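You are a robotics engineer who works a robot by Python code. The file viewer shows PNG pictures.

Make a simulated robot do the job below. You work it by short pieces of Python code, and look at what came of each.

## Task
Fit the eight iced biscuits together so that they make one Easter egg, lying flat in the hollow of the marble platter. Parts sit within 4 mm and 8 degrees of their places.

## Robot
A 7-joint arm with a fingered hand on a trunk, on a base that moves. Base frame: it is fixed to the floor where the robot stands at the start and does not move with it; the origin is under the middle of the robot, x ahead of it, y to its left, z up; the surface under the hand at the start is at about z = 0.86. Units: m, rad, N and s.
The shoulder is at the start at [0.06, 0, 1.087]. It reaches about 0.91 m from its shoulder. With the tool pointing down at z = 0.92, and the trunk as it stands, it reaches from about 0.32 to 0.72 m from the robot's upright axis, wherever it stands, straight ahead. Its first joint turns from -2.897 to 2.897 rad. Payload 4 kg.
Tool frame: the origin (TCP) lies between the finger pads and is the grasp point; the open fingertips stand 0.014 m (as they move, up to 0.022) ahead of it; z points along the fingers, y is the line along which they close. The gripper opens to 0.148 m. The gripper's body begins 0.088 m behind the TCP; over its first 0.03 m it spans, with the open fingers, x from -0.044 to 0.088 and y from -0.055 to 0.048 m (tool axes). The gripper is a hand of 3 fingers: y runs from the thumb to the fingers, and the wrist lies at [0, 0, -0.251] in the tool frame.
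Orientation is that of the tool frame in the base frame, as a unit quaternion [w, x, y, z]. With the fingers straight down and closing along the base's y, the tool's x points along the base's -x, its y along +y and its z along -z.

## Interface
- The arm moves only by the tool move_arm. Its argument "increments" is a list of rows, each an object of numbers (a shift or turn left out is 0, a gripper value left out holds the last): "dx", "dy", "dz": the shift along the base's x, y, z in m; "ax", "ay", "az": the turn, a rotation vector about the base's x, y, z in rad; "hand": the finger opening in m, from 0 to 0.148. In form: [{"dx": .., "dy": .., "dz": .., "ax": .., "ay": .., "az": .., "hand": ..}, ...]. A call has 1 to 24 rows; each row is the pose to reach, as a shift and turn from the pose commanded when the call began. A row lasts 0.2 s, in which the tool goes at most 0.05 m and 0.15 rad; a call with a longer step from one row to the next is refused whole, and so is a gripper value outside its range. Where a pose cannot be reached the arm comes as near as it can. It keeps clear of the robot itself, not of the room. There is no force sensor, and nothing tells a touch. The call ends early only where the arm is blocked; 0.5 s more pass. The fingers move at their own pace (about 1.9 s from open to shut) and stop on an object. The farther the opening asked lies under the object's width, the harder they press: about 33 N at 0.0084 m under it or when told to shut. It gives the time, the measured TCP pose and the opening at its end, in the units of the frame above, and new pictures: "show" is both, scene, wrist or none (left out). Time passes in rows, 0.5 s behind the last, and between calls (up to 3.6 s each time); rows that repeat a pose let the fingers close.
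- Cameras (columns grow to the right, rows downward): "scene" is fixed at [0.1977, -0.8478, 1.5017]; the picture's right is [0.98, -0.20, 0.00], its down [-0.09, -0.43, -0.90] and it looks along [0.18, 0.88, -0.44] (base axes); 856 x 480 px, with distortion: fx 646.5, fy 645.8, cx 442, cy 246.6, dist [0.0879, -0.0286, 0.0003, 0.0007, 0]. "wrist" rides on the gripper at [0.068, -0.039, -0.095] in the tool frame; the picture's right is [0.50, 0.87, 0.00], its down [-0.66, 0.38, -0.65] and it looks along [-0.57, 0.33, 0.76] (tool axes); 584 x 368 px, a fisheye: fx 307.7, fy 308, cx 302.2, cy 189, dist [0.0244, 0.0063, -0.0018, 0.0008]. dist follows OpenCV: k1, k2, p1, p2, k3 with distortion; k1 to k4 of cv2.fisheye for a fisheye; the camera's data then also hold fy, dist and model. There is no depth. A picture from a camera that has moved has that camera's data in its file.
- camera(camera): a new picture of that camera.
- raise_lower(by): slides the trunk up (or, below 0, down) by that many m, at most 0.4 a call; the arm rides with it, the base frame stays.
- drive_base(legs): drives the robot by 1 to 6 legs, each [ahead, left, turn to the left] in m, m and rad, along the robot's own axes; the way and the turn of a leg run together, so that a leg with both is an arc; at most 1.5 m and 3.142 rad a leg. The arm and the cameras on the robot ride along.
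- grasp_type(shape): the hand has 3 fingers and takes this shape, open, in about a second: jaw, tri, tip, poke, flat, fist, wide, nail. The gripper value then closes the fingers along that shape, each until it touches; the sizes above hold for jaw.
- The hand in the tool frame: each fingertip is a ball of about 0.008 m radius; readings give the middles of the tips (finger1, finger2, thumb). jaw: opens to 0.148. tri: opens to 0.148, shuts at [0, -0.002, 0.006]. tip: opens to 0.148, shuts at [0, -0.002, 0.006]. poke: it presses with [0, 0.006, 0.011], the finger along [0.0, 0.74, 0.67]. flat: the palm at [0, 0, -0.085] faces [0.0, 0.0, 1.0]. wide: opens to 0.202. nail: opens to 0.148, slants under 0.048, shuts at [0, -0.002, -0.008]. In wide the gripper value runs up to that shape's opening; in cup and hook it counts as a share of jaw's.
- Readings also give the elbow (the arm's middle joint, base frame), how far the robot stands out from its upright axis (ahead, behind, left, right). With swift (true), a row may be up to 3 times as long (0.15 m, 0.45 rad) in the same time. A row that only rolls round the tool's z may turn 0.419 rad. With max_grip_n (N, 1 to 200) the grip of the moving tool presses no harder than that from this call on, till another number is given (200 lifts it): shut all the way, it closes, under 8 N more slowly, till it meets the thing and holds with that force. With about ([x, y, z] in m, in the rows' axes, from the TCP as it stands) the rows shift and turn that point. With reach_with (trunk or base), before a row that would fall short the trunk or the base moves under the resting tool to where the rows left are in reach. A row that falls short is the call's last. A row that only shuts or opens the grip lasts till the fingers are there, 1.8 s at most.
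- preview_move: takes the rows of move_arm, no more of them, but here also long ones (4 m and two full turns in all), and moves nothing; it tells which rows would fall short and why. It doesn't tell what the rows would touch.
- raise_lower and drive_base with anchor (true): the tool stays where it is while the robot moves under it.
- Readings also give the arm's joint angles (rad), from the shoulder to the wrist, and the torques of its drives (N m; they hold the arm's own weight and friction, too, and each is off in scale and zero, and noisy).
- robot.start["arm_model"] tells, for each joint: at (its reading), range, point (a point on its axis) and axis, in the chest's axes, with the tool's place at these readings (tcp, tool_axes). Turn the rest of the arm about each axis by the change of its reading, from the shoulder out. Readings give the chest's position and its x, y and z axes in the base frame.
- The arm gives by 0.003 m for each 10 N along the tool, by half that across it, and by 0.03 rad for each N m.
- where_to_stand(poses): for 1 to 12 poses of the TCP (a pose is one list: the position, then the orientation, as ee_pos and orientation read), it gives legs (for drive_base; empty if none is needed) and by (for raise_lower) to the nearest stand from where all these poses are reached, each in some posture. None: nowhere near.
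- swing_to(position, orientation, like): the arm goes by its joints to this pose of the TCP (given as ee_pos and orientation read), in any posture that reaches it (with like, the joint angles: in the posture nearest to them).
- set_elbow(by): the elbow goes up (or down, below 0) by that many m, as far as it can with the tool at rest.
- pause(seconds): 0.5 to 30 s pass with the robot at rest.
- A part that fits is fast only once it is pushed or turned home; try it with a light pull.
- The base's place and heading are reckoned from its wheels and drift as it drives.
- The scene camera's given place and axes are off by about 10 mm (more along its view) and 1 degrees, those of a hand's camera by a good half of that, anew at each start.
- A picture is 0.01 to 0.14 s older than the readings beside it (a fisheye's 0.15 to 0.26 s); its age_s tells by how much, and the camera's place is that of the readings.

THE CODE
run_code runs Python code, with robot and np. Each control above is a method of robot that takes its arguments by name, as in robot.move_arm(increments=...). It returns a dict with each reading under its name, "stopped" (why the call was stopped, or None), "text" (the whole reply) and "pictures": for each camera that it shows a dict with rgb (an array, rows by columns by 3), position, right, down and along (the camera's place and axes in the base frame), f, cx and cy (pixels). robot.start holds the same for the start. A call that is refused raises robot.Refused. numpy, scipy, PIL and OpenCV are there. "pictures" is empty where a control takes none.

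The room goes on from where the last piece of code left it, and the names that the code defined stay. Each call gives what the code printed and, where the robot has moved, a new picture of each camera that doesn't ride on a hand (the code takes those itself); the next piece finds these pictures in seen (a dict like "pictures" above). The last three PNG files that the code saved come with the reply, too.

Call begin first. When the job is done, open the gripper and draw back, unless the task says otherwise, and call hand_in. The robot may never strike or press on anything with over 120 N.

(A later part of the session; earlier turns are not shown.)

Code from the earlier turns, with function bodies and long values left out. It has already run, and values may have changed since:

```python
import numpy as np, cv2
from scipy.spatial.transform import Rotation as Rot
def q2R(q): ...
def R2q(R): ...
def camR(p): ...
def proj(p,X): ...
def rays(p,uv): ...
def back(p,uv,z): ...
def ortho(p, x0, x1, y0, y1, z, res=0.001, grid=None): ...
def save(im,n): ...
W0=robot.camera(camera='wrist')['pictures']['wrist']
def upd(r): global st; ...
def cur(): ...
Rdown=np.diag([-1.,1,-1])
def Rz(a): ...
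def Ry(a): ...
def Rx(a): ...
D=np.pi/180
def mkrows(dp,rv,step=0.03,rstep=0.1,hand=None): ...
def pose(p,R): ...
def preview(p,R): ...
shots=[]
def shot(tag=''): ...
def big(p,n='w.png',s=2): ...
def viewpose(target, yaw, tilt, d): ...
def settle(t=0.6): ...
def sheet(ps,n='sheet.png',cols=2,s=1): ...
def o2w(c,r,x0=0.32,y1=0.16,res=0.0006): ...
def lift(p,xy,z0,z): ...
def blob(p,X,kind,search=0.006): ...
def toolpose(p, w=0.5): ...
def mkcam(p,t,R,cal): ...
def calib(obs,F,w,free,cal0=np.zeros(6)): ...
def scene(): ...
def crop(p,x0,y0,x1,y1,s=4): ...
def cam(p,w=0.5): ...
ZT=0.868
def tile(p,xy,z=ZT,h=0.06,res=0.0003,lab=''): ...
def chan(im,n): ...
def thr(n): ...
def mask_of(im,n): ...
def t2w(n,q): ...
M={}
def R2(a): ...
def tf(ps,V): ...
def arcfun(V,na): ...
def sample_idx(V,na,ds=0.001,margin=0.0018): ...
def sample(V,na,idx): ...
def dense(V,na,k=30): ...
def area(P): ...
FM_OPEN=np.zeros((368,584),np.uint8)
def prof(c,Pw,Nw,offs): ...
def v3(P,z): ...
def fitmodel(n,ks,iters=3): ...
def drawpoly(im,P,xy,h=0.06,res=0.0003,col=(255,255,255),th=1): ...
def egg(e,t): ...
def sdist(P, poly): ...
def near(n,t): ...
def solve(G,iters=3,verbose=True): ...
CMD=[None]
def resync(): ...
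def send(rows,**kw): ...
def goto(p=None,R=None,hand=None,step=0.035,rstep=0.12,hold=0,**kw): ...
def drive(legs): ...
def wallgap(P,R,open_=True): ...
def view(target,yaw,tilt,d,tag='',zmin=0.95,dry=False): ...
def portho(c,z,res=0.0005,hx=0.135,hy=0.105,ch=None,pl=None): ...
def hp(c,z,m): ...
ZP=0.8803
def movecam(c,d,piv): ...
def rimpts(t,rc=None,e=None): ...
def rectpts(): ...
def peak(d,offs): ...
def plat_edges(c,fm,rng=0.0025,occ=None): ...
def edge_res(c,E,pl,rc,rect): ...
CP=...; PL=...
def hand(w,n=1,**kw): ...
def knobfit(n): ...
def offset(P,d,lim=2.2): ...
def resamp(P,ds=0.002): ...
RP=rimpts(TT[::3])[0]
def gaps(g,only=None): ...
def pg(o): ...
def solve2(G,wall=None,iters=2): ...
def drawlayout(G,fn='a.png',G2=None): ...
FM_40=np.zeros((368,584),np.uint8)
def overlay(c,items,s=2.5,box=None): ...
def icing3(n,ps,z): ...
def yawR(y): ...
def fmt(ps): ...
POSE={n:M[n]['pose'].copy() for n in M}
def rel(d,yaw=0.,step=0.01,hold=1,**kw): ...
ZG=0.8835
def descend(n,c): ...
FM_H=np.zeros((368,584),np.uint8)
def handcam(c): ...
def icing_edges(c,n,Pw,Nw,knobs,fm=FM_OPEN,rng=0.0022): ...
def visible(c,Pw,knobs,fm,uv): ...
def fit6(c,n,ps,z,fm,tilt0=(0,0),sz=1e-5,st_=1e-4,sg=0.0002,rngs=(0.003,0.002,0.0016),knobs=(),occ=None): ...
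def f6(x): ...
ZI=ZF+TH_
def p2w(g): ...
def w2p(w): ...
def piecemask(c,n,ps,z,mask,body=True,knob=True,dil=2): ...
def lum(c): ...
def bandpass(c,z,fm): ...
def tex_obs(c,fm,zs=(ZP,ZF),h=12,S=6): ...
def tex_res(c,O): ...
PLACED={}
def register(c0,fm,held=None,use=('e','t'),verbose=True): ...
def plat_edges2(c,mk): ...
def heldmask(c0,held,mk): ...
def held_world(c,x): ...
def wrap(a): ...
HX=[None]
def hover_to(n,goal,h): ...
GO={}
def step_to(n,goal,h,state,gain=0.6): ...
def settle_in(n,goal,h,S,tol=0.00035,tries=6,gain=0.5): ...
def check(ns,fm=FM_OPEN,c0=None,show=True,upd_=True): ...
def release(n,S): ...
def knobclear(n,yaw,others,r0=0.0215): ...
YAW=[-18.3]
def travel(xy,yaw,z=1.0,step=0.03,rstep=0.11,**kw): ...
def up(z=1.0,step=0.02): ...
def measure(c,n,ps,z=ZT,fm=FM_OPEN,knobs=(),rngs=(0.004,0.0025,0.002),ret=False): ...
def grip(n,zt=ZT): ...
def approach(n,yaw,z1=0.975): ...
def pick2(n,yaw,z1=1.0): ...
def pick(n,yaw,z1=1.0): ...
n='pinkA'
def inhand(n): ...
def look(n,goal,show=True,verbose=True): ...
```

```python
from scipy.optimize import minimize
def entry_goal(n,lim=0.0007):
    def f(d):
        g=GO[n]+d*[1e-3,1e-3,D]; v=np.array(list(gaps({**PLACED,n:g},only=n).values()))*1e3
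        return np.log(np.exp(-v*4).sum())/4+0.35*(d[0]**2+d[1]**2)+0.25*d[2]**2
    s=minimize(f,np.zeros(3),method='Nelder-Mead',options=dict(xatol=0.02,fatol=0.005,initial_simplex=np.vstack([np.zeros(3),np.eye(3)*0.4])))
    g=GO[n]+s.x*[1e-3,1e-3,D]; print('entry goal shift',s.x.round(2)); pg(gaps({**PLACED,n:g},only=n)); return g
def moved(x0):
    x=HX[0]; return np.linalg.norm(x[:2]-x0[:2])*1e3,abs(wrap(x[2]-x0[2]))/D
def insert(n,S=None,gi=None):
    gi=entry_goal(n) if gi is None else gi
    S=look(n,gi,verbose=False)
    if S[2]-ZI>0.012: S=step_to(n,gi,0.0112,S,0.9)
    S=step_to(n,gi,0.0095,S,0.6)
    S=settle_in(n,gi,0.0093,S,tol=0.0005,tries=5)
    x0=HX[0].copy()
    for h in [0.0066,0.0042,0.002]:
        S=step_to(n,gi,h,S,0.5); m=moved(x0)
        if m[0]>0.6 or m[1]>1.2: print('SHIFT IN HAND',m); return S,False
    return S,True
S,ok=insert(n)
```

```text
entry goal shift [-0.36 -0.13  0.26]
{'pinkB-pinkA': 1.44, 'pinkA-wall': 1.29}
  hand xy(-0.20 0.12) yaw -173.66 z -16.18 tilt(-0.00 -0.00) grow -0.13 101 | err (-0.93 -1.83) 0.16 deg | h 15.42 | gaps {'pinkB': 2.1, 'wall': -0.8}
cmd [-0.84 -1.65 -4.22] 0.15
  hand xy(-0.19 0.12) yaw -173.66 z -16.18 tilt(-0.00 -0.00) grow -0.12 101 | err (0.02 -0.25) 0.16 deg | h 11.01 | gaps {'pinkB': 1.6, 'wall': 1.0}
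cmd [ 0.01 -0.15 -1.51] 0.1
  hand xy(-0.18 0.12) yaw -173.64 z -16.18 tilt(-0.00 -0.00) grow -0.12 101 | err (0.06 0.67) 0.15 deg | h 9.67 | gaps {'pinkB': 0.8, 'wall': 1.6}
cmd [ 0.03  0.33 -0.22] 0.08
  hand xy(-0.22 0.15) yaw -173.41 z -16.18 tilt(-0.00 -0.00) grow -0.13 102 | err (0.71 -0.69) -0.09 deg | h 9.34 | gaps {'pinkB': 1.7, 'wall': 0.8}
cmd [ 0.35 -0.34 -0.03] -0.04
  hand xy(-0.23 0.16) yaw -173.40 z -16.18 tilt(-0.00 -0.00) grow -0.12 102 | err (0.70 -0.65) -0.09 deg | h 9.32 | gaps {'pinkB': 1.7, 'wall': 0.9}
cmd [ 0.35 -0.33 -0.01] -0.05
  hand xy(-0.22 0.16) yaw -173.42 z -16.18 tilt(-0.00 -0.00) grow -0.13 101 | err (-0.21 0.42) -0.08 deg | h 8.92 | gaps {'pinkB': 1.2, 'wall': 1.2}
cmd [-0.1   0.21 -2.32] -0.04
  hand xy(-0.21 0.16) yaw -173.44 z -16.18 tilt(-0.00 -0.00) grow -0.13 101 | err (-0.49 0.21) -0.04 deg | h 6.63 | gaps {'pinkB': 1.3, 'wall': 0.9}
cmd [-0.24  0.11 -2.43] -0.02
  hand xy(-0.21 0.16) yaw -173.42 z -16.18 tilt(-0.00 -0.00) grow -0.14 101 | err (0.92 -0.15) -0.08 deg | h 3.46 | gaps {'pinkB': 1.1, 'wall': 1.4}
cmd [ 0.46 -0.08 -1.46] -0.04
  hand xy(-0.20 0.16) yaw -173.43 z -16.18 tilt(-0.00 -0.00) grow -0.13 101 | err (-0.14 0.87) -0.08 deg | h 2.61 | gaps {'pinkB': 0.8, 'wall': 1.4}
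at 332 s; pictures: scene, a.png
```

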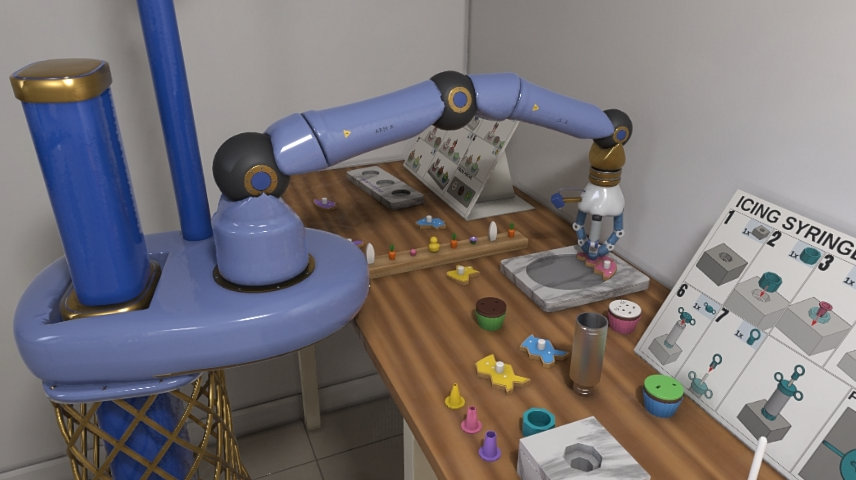

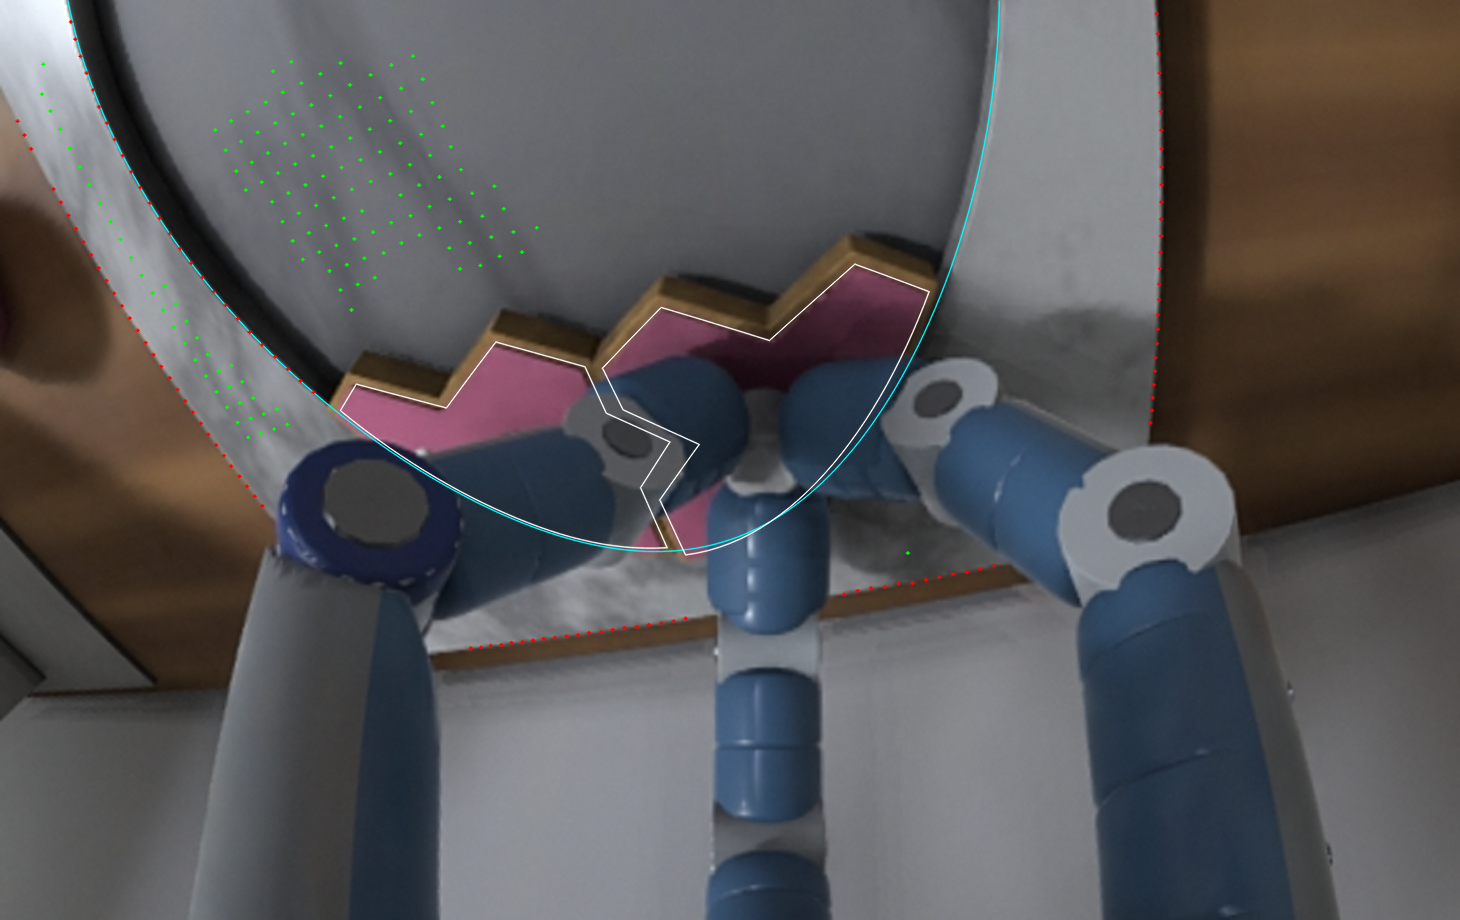

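```python
HIST=[]
def cyaw(): return Rot.from_matrix(CMD[0][1]@Rdown.T).as_rotvec()[2]
def note_(S):
    c,g,z,err=S; w=p2w(g); b=np.r_[w[:2]-CMD[0][0][:2],z-CMD[0][0][2],wrap(w[2]-cyaw())]
    if not HIST or np.linalg.norm(np.r_[w[:2],z]-HIST[-1][1])>0.00018: HIST.append((b,np.r_[w[:2],z]))
    else: HIST[-1]=(b,np.r_[w[:2],z])
def step_to(n,goal,h,S,gain=None):
    note_(S); B=np.array([x[0] for x in HIST[-5:]]); wt=0.75**np.arange(len(B))[::-1]; 
    B[:,3]=B[-1,3]+wrap(B[:,3]-B[-1,3]); b=(B*wt[:,None]).sum(0)/wt.sum()
    w=p2w(goal); d=np.r_[w[:2],ZI+h]-b[:3]-CMD[0][0]; dy=wrap(w[2]-b[3]-cyaw())
    rel(d,yaw=dy,step=0.003,hold=1); print('cmd',(d*1e3).round(2),round(dy/D,2),end='')
    return look(n,goal,verbose=False)
def settle_in(n,goal,h,S,tol=0.0004,tries=6,dh=0.0004):
    for i in range(tries):
        c,g,z,err=S
        if np.linalg.norm(err[:2])<tol and abs(err[2])<0.5*D and abs(z-ZI-h)<0.0009: break
        S=step_to(n,goal,h+dh*(1 if i%2==0 else -1),S)
    return S
def insert(n,gi=None):
    HIST.clear()
    gi=entry_goal(n) if gi is None else gi
    S=look(n,gi,verbose=False)
    if S[2]-ZI>0.013: S=step_to(n,gi,0.0125,S); HIST.clear()
    S=step_to(n,gi,0.011,S); S=step_to(n,gi,0.0095,S)
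    S=settle_in(n,gi,0.0093,S,tol=0.0006,tries=4)
    x0=HX[0].copy()
    for h in [0.0066,0.0042,0.002]:
        S=step_to(n,gi,h,S); m=moved(x0)
        if m[0]>0.6 or m[1]>1.2: print('SHIFT IN HAND',m); return S,False
    return S,True
HIST.clear()
S=step_to(n,GO[n],0.0015,S); S=step_to(n,GO[n],0.0005,S)
S=settle_in(n,GO[n],0.0005,S)
```

```text
cmd [ 0.18  1.07 -1.11] -0.34  hand xy(-0.21 0.16) yaw -173.43 z -16.18 tilt(-0.00 -0.00) grow -0.14 102 | err (-0.14 -0.07) 0.16 deg | h 2.21 | gaps {'pinkB': 1.7, 'wall': 0.7}
cmd [-0.08 -0.04 -1.4 ] 0.09  hand xy(-0.15 0.15) yaw -173.23 z -16.18 tilt(-0.00 -0.00) grow -0.12 103 | err (-0.31 -0.11) -0.04 deg | h 0.98 | gaps {'pinkB': 1.5, 'wall': 0.7}
at 334 s; pictures: scene, a.png
```

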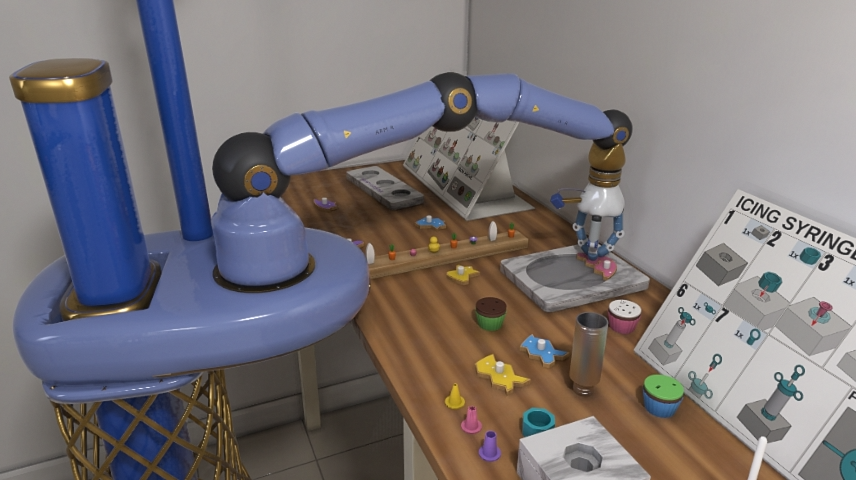

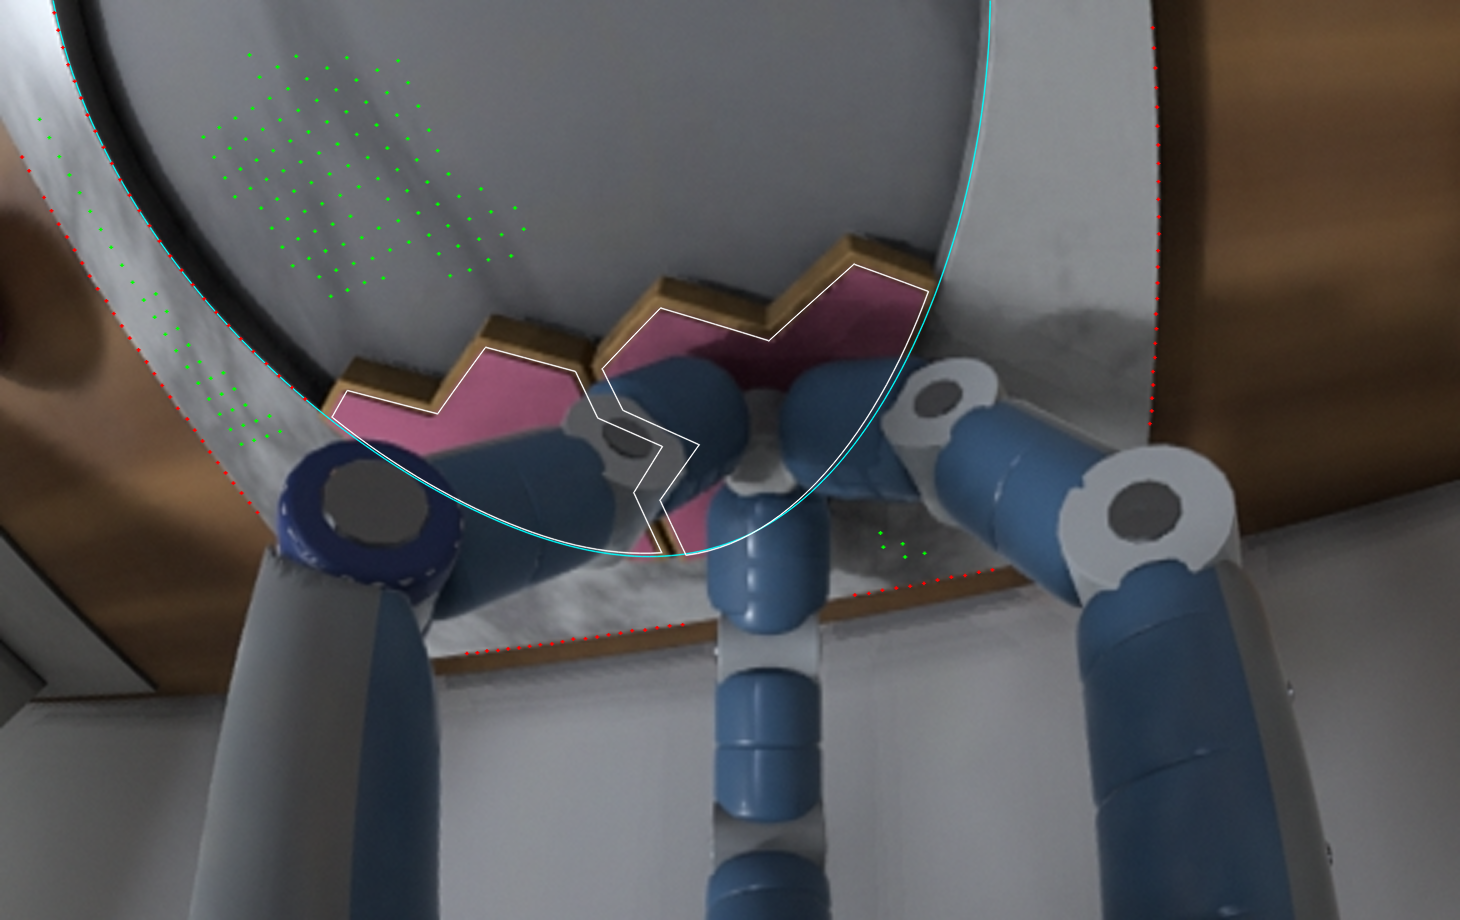

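```python
def release(n,S):
    PLACED[n]=S[1].copy()
    for w in [0.019,0.026]: hand(w,2)
    rel([0,0,0.018],step=0.004,hold=0)
    rel([0,0,0.02],step=0.008,hand=0.04,hold=2)
    r=check(list(PLACED),FM_40); pg(gaps(PLACED)); return r
c,out=release(n,S)
```

```text
pinkB off goal (0.04 -0.96) -0.16 deg n 114 mad 0.05 grow 0.05
   pinkA off goal (0.34 -0.38) -0.23 deg n 247 mad 0.12 grow -0.01
{'pinkB-wall': 0.29, 'pinkB-pinkA': 1.9, 'pinkA-wall': 0.85}
at 339 s; pictures: scene, a.png
```

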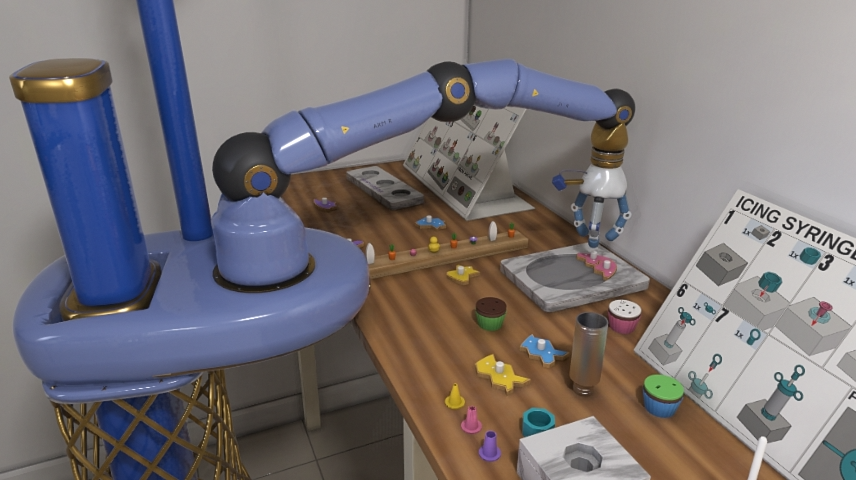

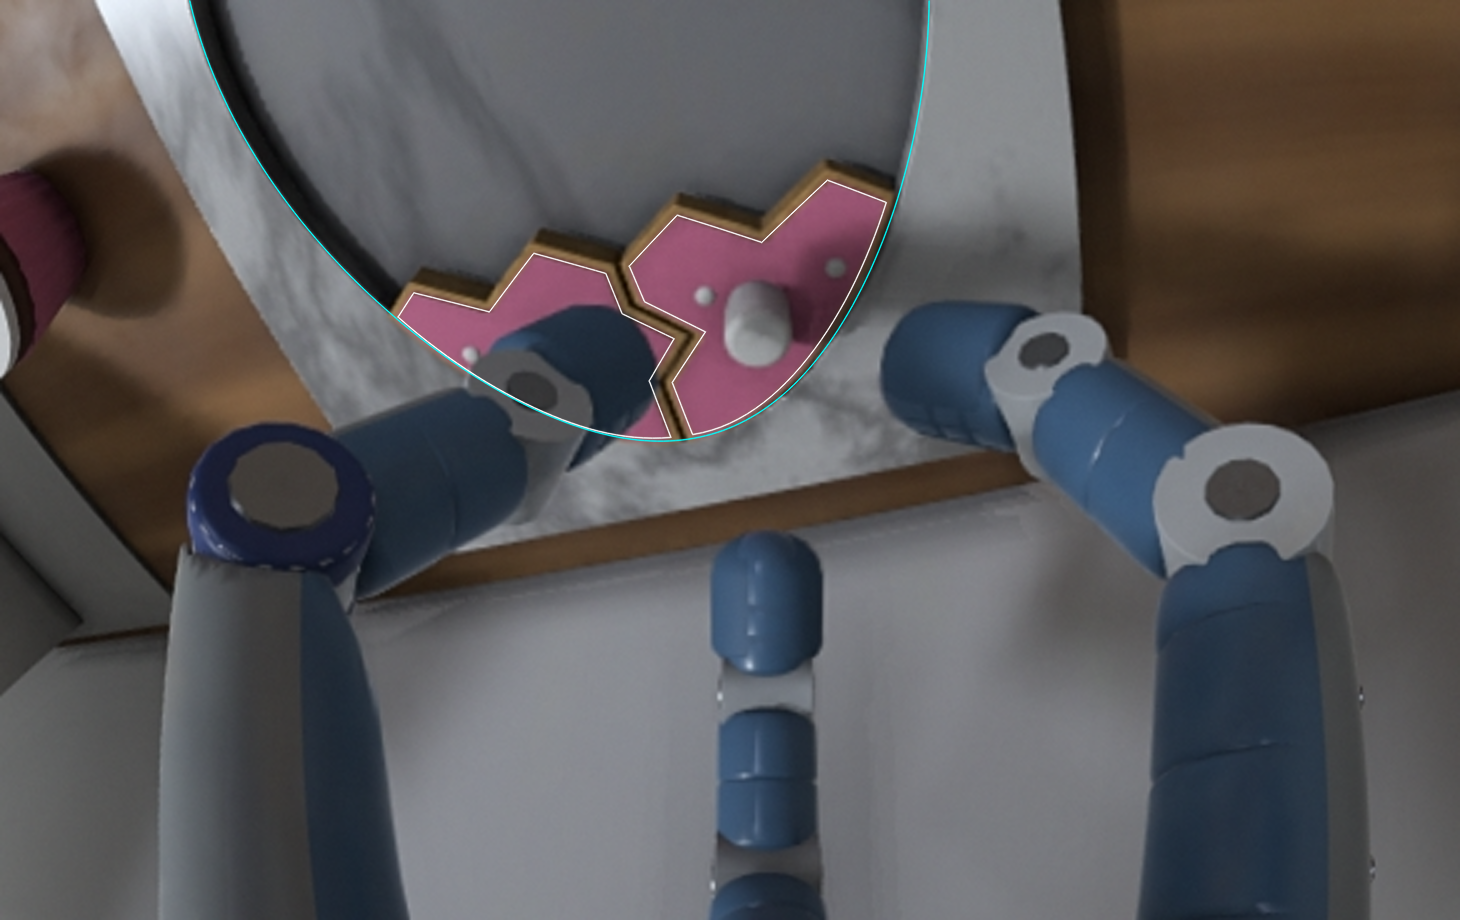

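```python
t=np.linspace(0,2*np.pi,181)[:-1]; P,N,B=rimpts(t); offs=np.arange(-0.004,0.004,0.0001)
for k in [26,27,28,29,30]:
    c=CP[k]; Pw=v3(tf(PL,P),ZP); Nw=v3(N@R2(PL[2]).T,0); rgb,uv=prof(c,Pw,Nw,offs); v=c['position']-Pw; sl=(v*Nw).sum(1)/v[:,2]
    row=[]
    for a in range(0,180,15):
        g=((rgb[a:a+8].mean(2)/255)**2.2).mean(0); e,s_=peak(np.gradient(g),offs); row.append('%d:%.2f(%.1f)'%(a*2+7,e*1e3,sl[a+4]))
    print(k,' '.join(row))
def overview(yaw=-108,tilt=30,d=0.26,tgt=(0.70,0.215,0.88)):
    p=CMD[0][0]
    if p[2]<0.96: goto([min(p[0],0.71),p[1],0.97],step=0.02)
    P,R=viewpose(tgt,yaw,tilt,d)
    travel((0.66,0.24),yaw,1.0); hand(0.14,1)
    goto(P,R); r=check(list(PLACED),FM_OPEN2,show=False); pg(gaps(PLACED)); c=r[0]
    im=portho(c,ZI,0.0002,0.11,0.08)[0].copy(); raw=im.copy()
    f=lambda Q:(np.c_[(Q[:,0]+0.11)/0.0002,(0.08-Q[:,1])/0.0002]*16).astype(np.int32)
    for m,g in PLACED.items(): cv2.polylines(im,[f(tf(g,M[m]['dough']))],True,(255,255,255),1,cv2.LINE_AA,4)
    q=back(c,proj(c,v3(tf(PL,RP),ZP)),ZI)[:,:2]; cv2.polylines(im,[f((q-PL[:2])@R2(PL[2]))],True,(0,255,255),1,cv2.LINE_AA,4)
    save(im,'a.png'); save(raw,'b.png')
    goto([0.64,0.24,1.01],yawR(yaw),hand=0.04)
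    return c
FM_OPEN2=cv2.dilate(FM_OPEN,np.ones((9,17),np.uint8))
c=overview()
```

```text
26 7:0.05(-0.6) 37:-0.66(-0.3) 67:-0.42(-0.2) 97:-0.22(-0.1) 127:-0.02(-0.0) 157:0.09(-0.0) 187:0.23(-0.2) 217:0.51(-0.4) 247:0.50(-0.5) 277:0.48(-0.6) 307:0.61(-0.7) 337:0.20(-0.7)
27 7:0.39(-0.4) 37:-0.30(-0.2) 67:-0.19(-0.2) 97:-0.22(-0.1) 127:-0.12(-0.2) 157:0.18(-0.3) 187:0.29(-0.4) 217:0.49(-0.4) 247:0.51(-0.4) 277:0.38(-0.4) 307:0.34(-0.4) 337:0.20(-0.5)
28 7:0.25(-0.4) 37:0.22(0.1) 67:0.13(0.3) 97:0.18(0.3) 127:-0.01(0.2) 157:0.12(-0.2) 187:0.43(-0.6) 217:0.69(-0.9) 247:0.64(-1.0) 277:0.34(-1.0) 307:0.34(-1.0) 337:0.11(-0.8)
29 7:0.13(-0.8) 37:-0.05(-0.8) 67:-0.31(-0.7) 97:0.01(-0.6) 127:0.04(-0.5) 157:0.12(-0.2) 187:0.12(-0.1) 217:0.32(0.0) 247:0.28(0.0) 277:0.18(-0.1) 307:0.33(-0.3) 337:0.31(-0.5)
30 7:0.15(-0.5) 37:-0.18(-0.6) 67:-0.29(-0.6) 97:-0.05(-0.6) 127:-0.03(-0.6) 157:0.13(-0.5) 187:0.29(-0.3) 217:0.38(-0.1) 247:0.29(-0.0) 277:0.19(-0.0) 307:0.14(-0.1) 337:0.28(-0.2)
   pinkB off goal (-0.15 -0.63) -0.28 deg n 261 mad 0.08 grow -0.06
   pinkA off goal (0.21 -0.46) 0.04 deg n 276 mad 0.13 grow -0.15
{'pinkB-wall': 0.69, 'pinkB-pinkA': 1.72, 'pinkA-wall': 0.88}
at 349 s; pictures: scene, a.png, b.png
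```

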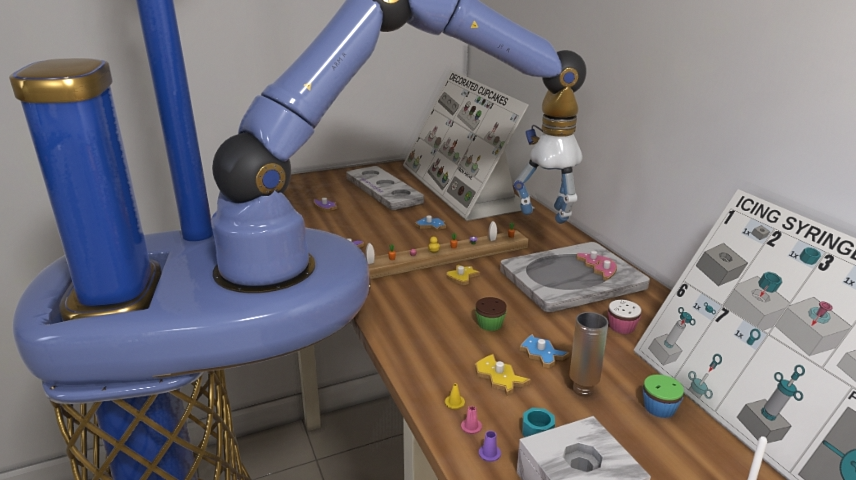

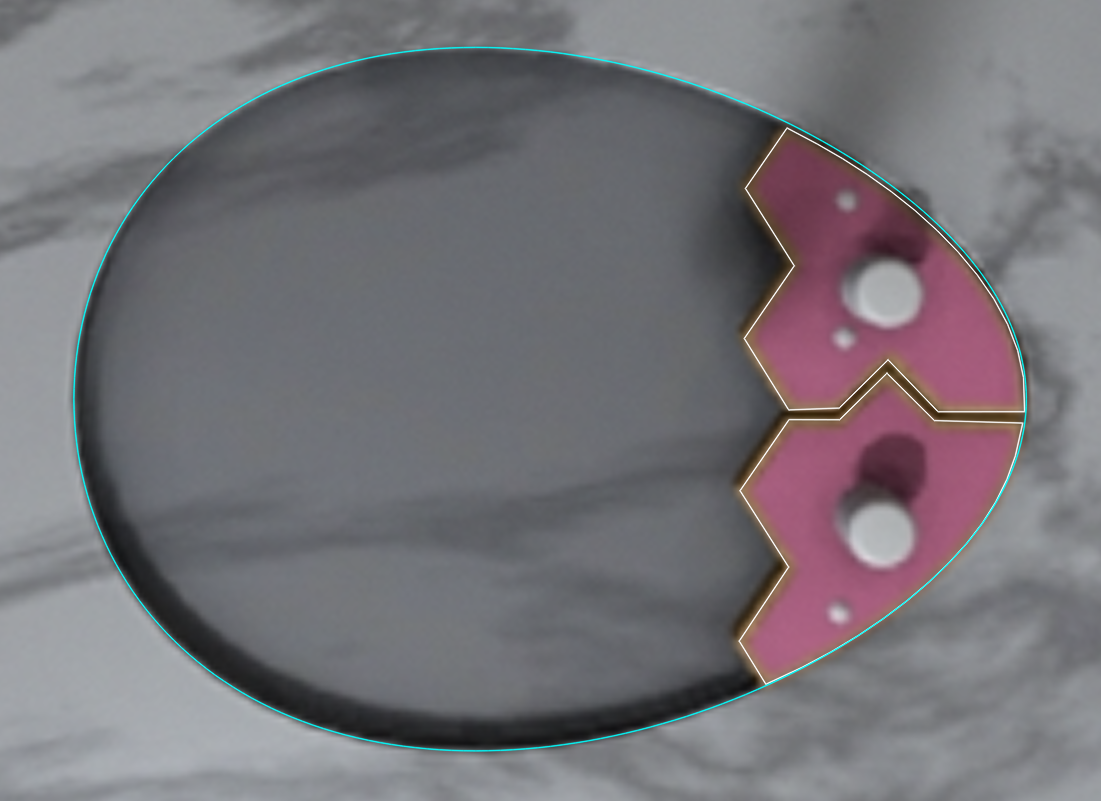

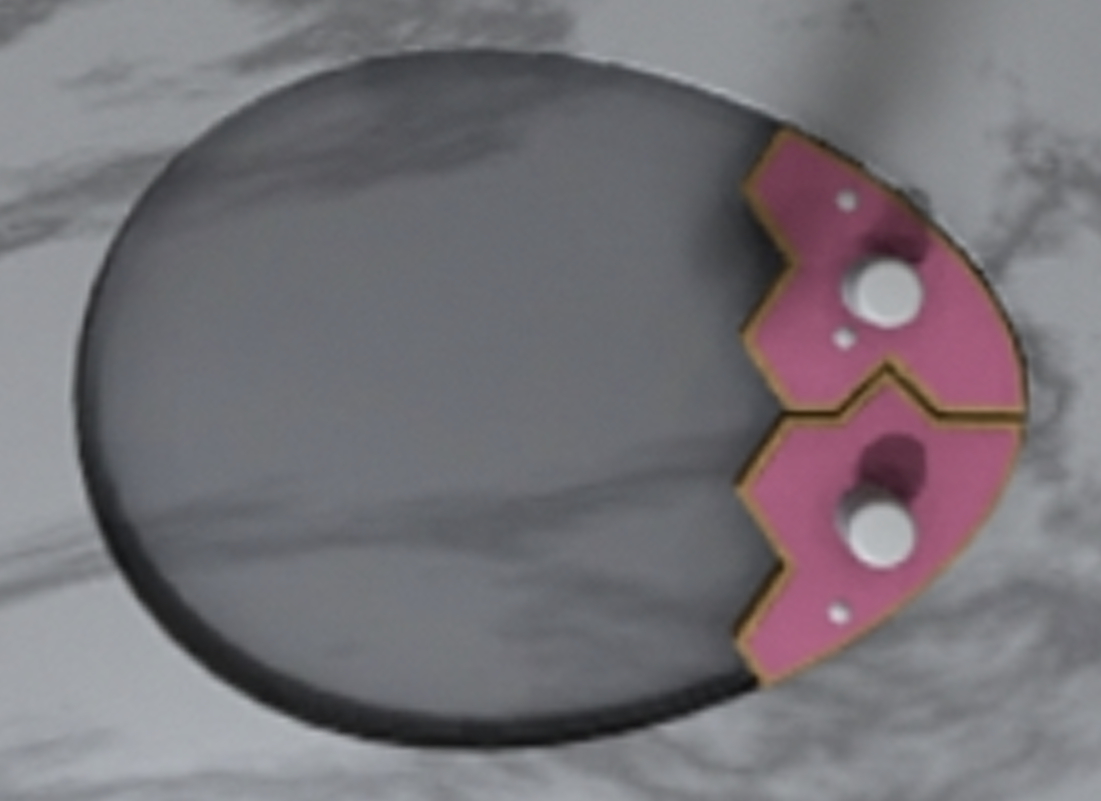

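```python
def tri_(L):
    A=np.zeros((3,3));b=np.zeros(3)
    for c,uv in L:
        d=rays(c,[uv])[0]; Q=np.eye(3)-np.outer(d,d); A+=Q; b+=Q@c['position']
    return np.linalg.solve(A,b)
w0=dict(W0); w0['tp']=np.array([0.3465,-0.0763,1.0949]); w0['tR']=Rdown
print('tube top',tri_([(cam(w0),(183.5,251.5)),(cam(shots[0]),(149,280)),(cam(shots[24]),(217,360))]))
print(back(cam(w0),[(166,248),(201,256)],0.99))
h=handcam(shots[32])
for uv,a in [((500,197),150),((414,143),150)]:
    d=rays(h,[uv])[0]; nrm=np.array([-np.sin(a*D),np.cos(a*D),0]); 
    t_=(0.011*np.sign(h['position']@nrm)-h['position']@nrm)/(d@nrm); q=h['position']+d*t_; print(q.round(4),'radial',(q@np.array([np.cos(a*D),np.sin(a*D),0])).round(4))
```

```text
tube top [ 0.57683079 -0.10004607  0.98074438]
[[ 0.5733796  -0.12027002  0.99      ]
 [ 0.56390071 -0.08139429  0.99      ]]
[-0.0535  0.0182  0.044 ] radial 0.0554
[-0.0427  0.0119  0.0135] radial 0.0429
at 349 s; pictures: none, as the robot has not moved
```

```python
ZG=0.883
travel((0.56,0.10),-208,1.03)
n='bluA'; pick(n,-208,1.03)
```

```text
bluA (0.5483 0.0025 -0.1°) 216 0.06 tool [0.5473 0.0044 0.9123] cmd [0.5477 0.0017 0.912 ] tilt [0.19 0.1 ]
low (0.5482 0.0028 -0.3°) 194 0.05 off mm [-0.4  0.8] tool [0.5486 0.002  0.8975] cmd [ 5.487e-01 -2.000e-04  8.967e-01]
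down (0.5485 0.0023 -0.3°) 137 0.06 off mm [-0.4  0.6] tool [0.5488 0.0017 0.8825] cmd [5.483e-01 6.000e-04 8.822e-01] tilt [ 6.4 -0.2]
z [0.8825 0.883  0.8817 0.8816 0.8816 0.8816] 0.0195 [[0.0091, 0.0052, 0.0027], [-0.0098, 0.0053, 0.002], [-0.0002, -0.013, 0.0034]]
gripped xy(-0.79 -1.24) yaw -147.36 z -13.65 tilt(0.00 -0.00) grow 0.05 125 0.04
lifted  xy(-0.92 -1.25) yaw -147.62 z -13.65 tilt(0.00 0.00) grow 0.10 124 0.07
  free  xy(-0.95 -1.20) yaw -147.28 z -13.65 tilt(1.27 0.71) grow 0.06
at 366 s; pictures: scene, a.png, b.png
```

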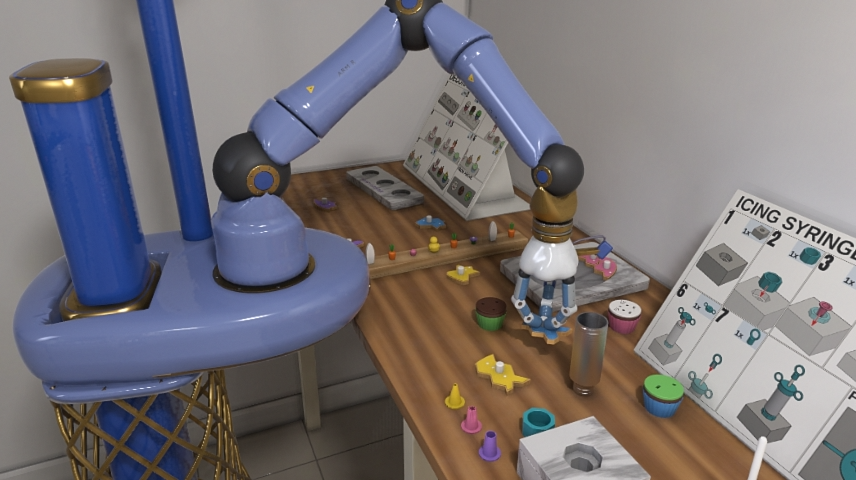

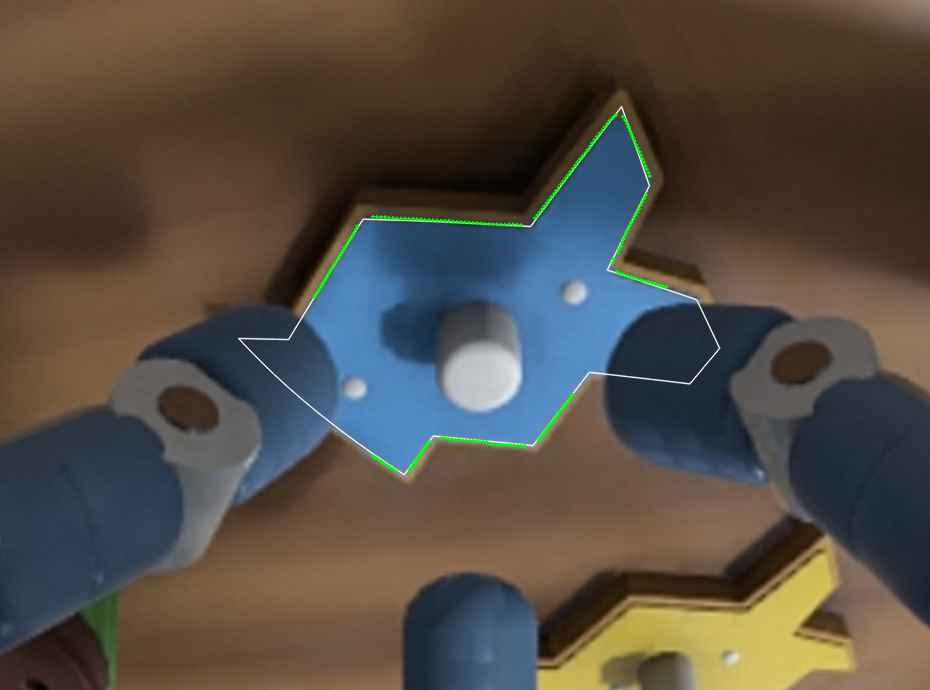

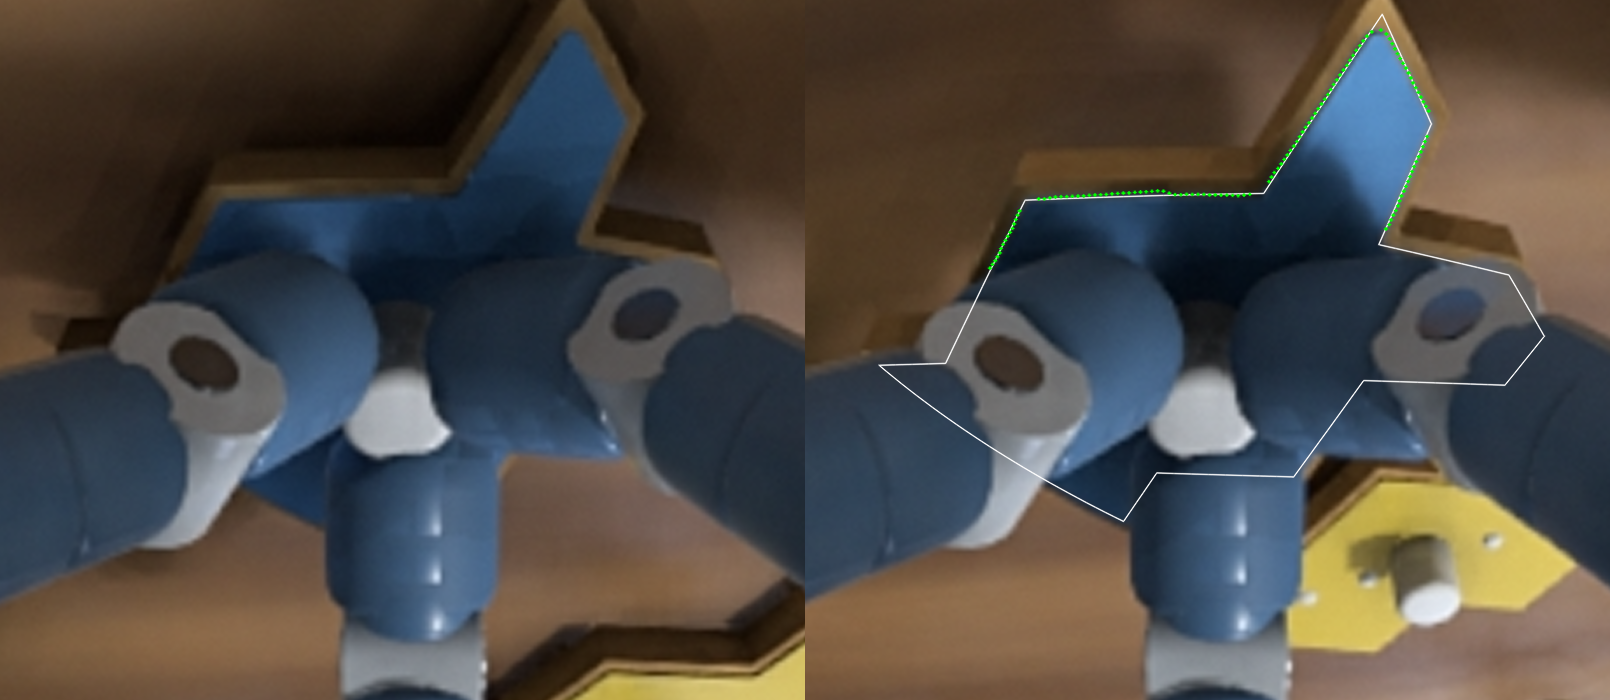

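```python
def zcheck(n,k0,k1):
    for k in range(k0,k1):
        p=shots[k]; c=cam(p); h=handcam(c); yaw=Rot.from_matrix(c['R']@Rdown.T).as_rotvec()[2]
        fm=FM_40 if p['gw']>0.033 else (FM_H|FM_40 if p['gw']>0.024 else FM_H)
        d=(POSE[n][:2]-c['t'][:2])@R2(yaw); a=POSE[n][2]-yaw if 'close' not in p['tag'] or p['gw']>0.024 else a
        x,inf=fit6(h,n,[d[0],d[1],a],ZT-c['t'][2],fm,sz=0.003,st_=0.003,sg=0.0004)
        if inf: print(k,p['tag'],p['gw'],'read z %.2f/%.2f'%((ZT-toolpose(p,0)[0][2])*1e3,(ZT-toolpose(p,1)[0][2])*1e3),f6(x),inf['n'],'sd z %.2f'%(inf['sd'][3]*1e3)); a=x[2]
for m in ['pinkB','pinkA','bluA']:
    k=[i for i,p in enumerate(shots) if p['tag']==m+' hover'][-1]; k1=[i for i,p in enumerate(shots) if p['tag']=='lift' and i>k][0]; zcheck(m,k,k1); print()
```

```text
58 pinkB hover 0.0394 read z -45.00/-44.56 xy(-0.09 0.83) yaw 123.85 z -44.11 tilt(0.01 -0.03) grow 0.01 200 sd z 0.84
59 pinkB low 0.0394 read z -28.50/-28.73 xy(-0.72 0.17) yaw 123.80 z -27.55 tilt(-0.00 -0.01) grow -0.04 152 sd z 0.75
60 pinkB down 0.0399 read z -15.70/-15.68 xy(0.63 0.31) yaw 123.73 z -14.80 tilt(-0.00 -0.02) grow -0.05 94 sd z 1.63
61 close 0.0289 read z -15.60/-15.40 xy(1.31 -0.99) yaw 125.33 z -15.59 tilt(0.00 -0.00) grow 0.01 43 sd z 2.86
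62 close 0.0199 read z -15.10/-14.57 xy(-0.26 -0.83) yaw 122.33 z -14.40 tilt(-0.05 -0.02) grow 0.15 99 sd z 0.78
63 close 0.0156 read z -14.90/-14.57 xy(-0.63 0.14) yaw 122.72 z -14.60 tilt(-0.06 -0.02) grow 0.21 107 sd z 0.75
64 close 0.0157 read z -14.80/-14.38 xy(-0.59 0.60) yaw 122.56 z -14.15 tilt(0.02 0.00) grow 0.19 103 sd z 0.76
65 close 0.0157 read z -14.80/-14.38 xy(-0.56 0.60) yaw 122.58 z -14.20 tilt(0.03 0.01) grow 0.19 104 sd z 0.76

87 pinkA hover 0.041 read z -44.60/-44.11 xy(-2.21 -0.37) yaw -177.37 z -43.11 tilt(-0.04 -0.12) grow -0.32 218 sd z 0.75
88 pinkA low 0.041 read z -28.60/-29.13 xy(0.42 0.35) yaw -177.66 z -28.55 tilt(-0.04 -0.10) grow -0.26 173 sd z 0.71
89 pinkA down 0.041 read z -17.50/-15.88 xy(-0.64 -0.73) yaw -177.61 z -14.87 tilt(-0.02 -0.09) grow -0.43 132 sd z 0.67
90 pinkA down 0.0409 read z -16.80/-15.23 xy(-0.81 -0.70) yaw -177.61 z -13.61 tilt(-0.03 -0.05) grow -0.43 130 sd z 0.68
91 close 0.0279 read z -16.40/-16.66 xy(-0.51 -1.43) yaw -174.36 z -16.60 tilt(-0.00 0.01) grow -0.15 71 sd z 1.34
92 close 0.0208 read z -17.00/-15.37 xy(-0.16 0.44) yaw -173.96 z -15.83 tilt(-0.00 -0.01) grow -0.16 101 sd z 0.69
93 close 0.0201 read z -17.00/-15.36 xy(-0.22 0.16) yaw -173.74 z -16.00 tilt(-0.01 -0.00) grow -0.21 101 sd z 0.70
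94 close 0.0195 read z -17.00/-15.36 xy(-0.32 -0.01) yaw -173.88 z -15.69 tilt(-0.00 -0.02) grow -0.25 102 sd z 0.70
95 closed 0.0195 read z -17.00/-15.37 xy(-0.28 0.02) yaw -173.90 z -15.79 tilt(-0.01 -0.01) grow -0.25 101 sd z 0.70

114 bluA hover 0.0394 read z -44.40/-44.17 xy(-1.80 1.27) yaw -151.92 z -43.99 tilt(0.01 -0.06) grow 0.13 218 sd z 0.71
115 bluA low 0.0394 read z -29.60/-29.46 xy(0.20 -0.72) yaw -151.90 z -28.57 tilt(0.01 -0.05) grow 0.08 193 sd z 0.68
116 bluA down 0.0397 read z -15.00/-13.90 xy(0.29 -0.60) yaw -152.14 z -13.80 tilt(0.02 -0.00) grow 0.10 136 sd z 0.96
117 close 0.0266 read z -14.60/-15.32 xy(-2.61 -0.27) yaw -150.27 z -13.64 tilt(0.01 0.00) grow 0.15 95 sd z 1.68
118 close 0.0212 read z -13.90/-13.55 xy(-0.70 -1.28) yaw -148.12 z -13.44 tilt(0.01 -0.01) grow 0.09 124 sd z 0.78
119 close 0.0201 read z -13.80/-13.46 xy(-0.67 -1.53) yaw -147.60 z -13.41 tilt(0.01 -0.01) grow 0.09 125 sd z 0.77
120 close 0.0195 read z -13.80/-13.45 xy(-0.79 -1.25) yaw -147.36 z -13.62 tilt(0.01 -0.01) grow 0.06 125 sd z 0.75
121 closed 0.0195 read z -13.80/-13.45 xy(-0.75 -1.22) yaw -147.37 z -13.70 tilt(0.01 -0.01) grow 0.07 125 sd z 0.76
at 366 s; pictures: none, as the robot has not moved
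```

```python
n='bluA'; HX[0][3]=-0.0139
def carry_yaw(n,near):
    y=wrap(p2w(GO[n])[2]-HX[0][2])/D; return y+360*round((near-y)/360)
up(0.975)
travel((0.57,0.16),-208,0.975,step=0.025)
y=carry_yaw(n,-45); print(y,knobclear(n,y,PLACED))
travel((0.68,0.205),y,0.965,step=0.025,rstep=0.09); settle(0.5); inhand(n)
hover_to(n,GO[n],0.016)
S,ok=insert(n); print(ok)
```

```text
-49.29390370321252 0.013656642667606793
xy(-1.02 -1.44) yaw -146.76 z -13.90 tilt(0.00 0.00) grow 0.14 121 | free xy(-1.19 -1.44) yaw -146.34 z -13.80 tilt(0.98 0.99) grow 0.10
hover [0.72   0.2014 0.9119] -50.2 wall 0.064 every row is in reach

entry goal shift [-0.87  0.36 -0.05]
{'pinkB-bluA': 1.45, 'pinkA-bluA': 2.08, 'bluA-wall': 1.39}
  hand xy(-0.89 -1.42) yaw -147.32 z -13.90 tilt(0.00 0.00) grow 0.17 124 | err (-0.54 -1.15) 0.65 deg | h 16.51 | gaps {'pinkB': 0.4, 'pinkA': 0.8, 'wall': 1.9}
cmd [-0.54 -1.15 -4.01] 0.65  hand xy(-0.93 -1.40) yaw -147.21 z -13.90 tilt(0.00 0.00) grow 0.14 125 | err (-0.02 0.57) -0.44 deg | h 11.47 | gaps {'pinkB': 1.7, 'pinkA': 2.5, 'wall': 0.8}
cmd [-0.02  0.57 -0.47] -0.44  hand xy(-0.92 -1.39) yaw -147.20 z -13.90 tilt(0.00 0.00) grow 0.15 125 | err (-0.19 0.44) 0.06 deg | h 11.14 | gaps {'pinkB': 1.6, 'pinkA': 2.2, 'wall': 0.9}
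cmd [-0.11  0.25 -1.58] 0.04  hand xy(-0.92 -1.39) yaw -147.20 z -13.90 tilt(0.00 0.00) grow 0.15 125 | err (-0.33 0.34) 0.06 deg | h 8.90 | gaps {'pinkB': 1.5, 'pinkA': 2.1, 'wall': 0.9}
cmd [-0.14  0.15 -2.64] 0.02  hand xy(-0.92 -1.39) yaw -147.22 z -13.90 tilt(0.00 0.00) grow 0.14 125 | err (0.52 0.05) 0.08 deg | h 7.52 | gaps {'pinkB': 1.9, 'pinkA': 2.5, 'wall': 1.6}
cmd [ 0.19  0.02 -2.74] 0.03  hand xy(-0.98 -1.27) yaw -146.37 z -13.90 tilt(0.00 0.00) grow 0.14 125 | err (0.22 -0.25) -0.74 deg | h 4.12 | gaps {'pinkB': 1.2, 'pinkA': 2.2, 'wall': 1.5}
cmd [ 0.07 -0.08 -2.17] -0.24  hand xy(-0.91 -1.28) yaw -146.30 z -13.90 tilt(0.00 0.00) grow 0.15 124 | err (-0.67 -0.26) -0.82 deg | h 2.06 | gaps {'pinkB': 0.6, 'pinkA': 1.6, 'wall': 1.2}
True
at 386 s; pictures: scene, a.png
```

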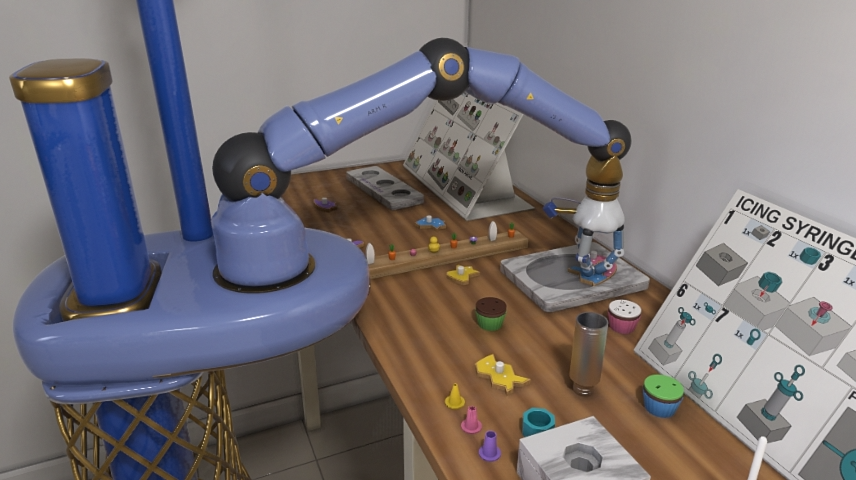

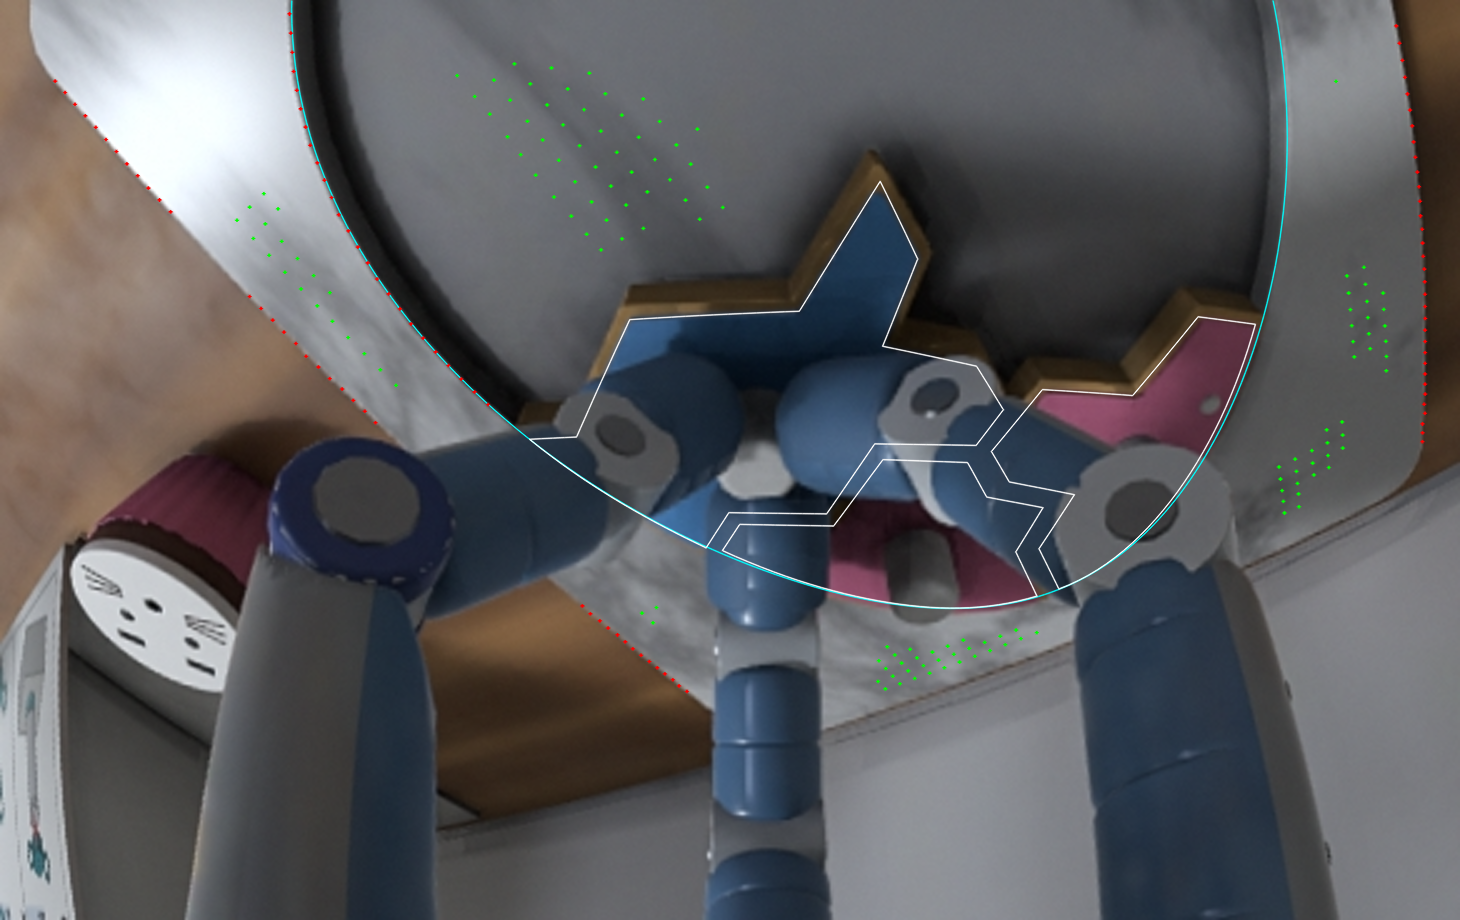

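```python
def finish(n,S,goal=None):
    goal=GO[n] if goal is None else goal
    pg(gaps({**PLACED,n:goal},only=n))
    del HIST[:-2]
    S=step_to(n,goal,0.0014,S); S=step_to(n,goal,0.0005,S)
    return settle_in(n,goal,0.0005,S,tol=0.00045)
S=finish(n,S,GO[n]+[-0.0001,0,0])
c,out=release(n,S)
```

```text
{'pinkB-bluA': 0.98, 'pinkA-bluA': 1.63, 'bluA-wall': 0.76}
cmd [ 0.65 -0.32 -0.76] -0.4  hand xy(-0.91 -1.29) yaw -146.24 z -13.90 tilt(0.00 0.00) grow 0.15 124 | err (-0.85 -0.49) -0.36 deg | h 1.82 | gaps {'pinkB': -0.1, 'pinkA': 0.7, 'wall': 0.7}
cmd [-0.31 -0.18 -1.05] -0.13  hand xy(-0.64 -1.14) yaw -146.07 z -13.90 tilt(-0.00 0.00) grow 0.18 125 | err (-0.39 -0.44) -0.50 deg | h 1.34 | gaps {'pinkB': 0.3, 'pinkA': 1.1, 'wall': 1.0}
cmd [-0.13 -0.14  0.12] -0.17  hand xy(-0.57 -1.18) yaw -145.77 z -13.90 tilt(-0.00 0.00) grow 0.18 124 | err (-0.37 -0.43) -0.37 deg | h 1.25 | gaps {'pinkB': 0.3, 'pinkA': 1.1, 'wall': 0.9}
cmd [-0.04 -0.04 -0.73] -0.01  hand xy(-0.59 -1.08) yaw -146.08 z -13.90 tilt(-0.00 0.00) grow 0.20 125 | err (-0.31 -0.11) -0.04 deg | h 1.24 | gaps {'pinkB': 0.7, 'pinkA': 1.3, 'wall': 0.7}
   pinkB off goal (0.89 -0.79) -0.14 deg n 128 mad 0.06 grow -0.12
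   pinkA off goal (0.38 0.32) 0.45 deg n 96 mad 0.05 grow -0.34
   bluA off goal (0.66 -0.66) -0.37 deg n 237 mad 0.12 grow 0.36
{'pinkB-wall': -0.17, 'pinkB-pinkA': 2.03, 'pinkB-bluA': 1.16, 'pinkA-wall': 0.38, 'pinkA-bluA': 1.92, 'bluA-wall': -0.22}
at 395 s; pictures: scene, a.png
```

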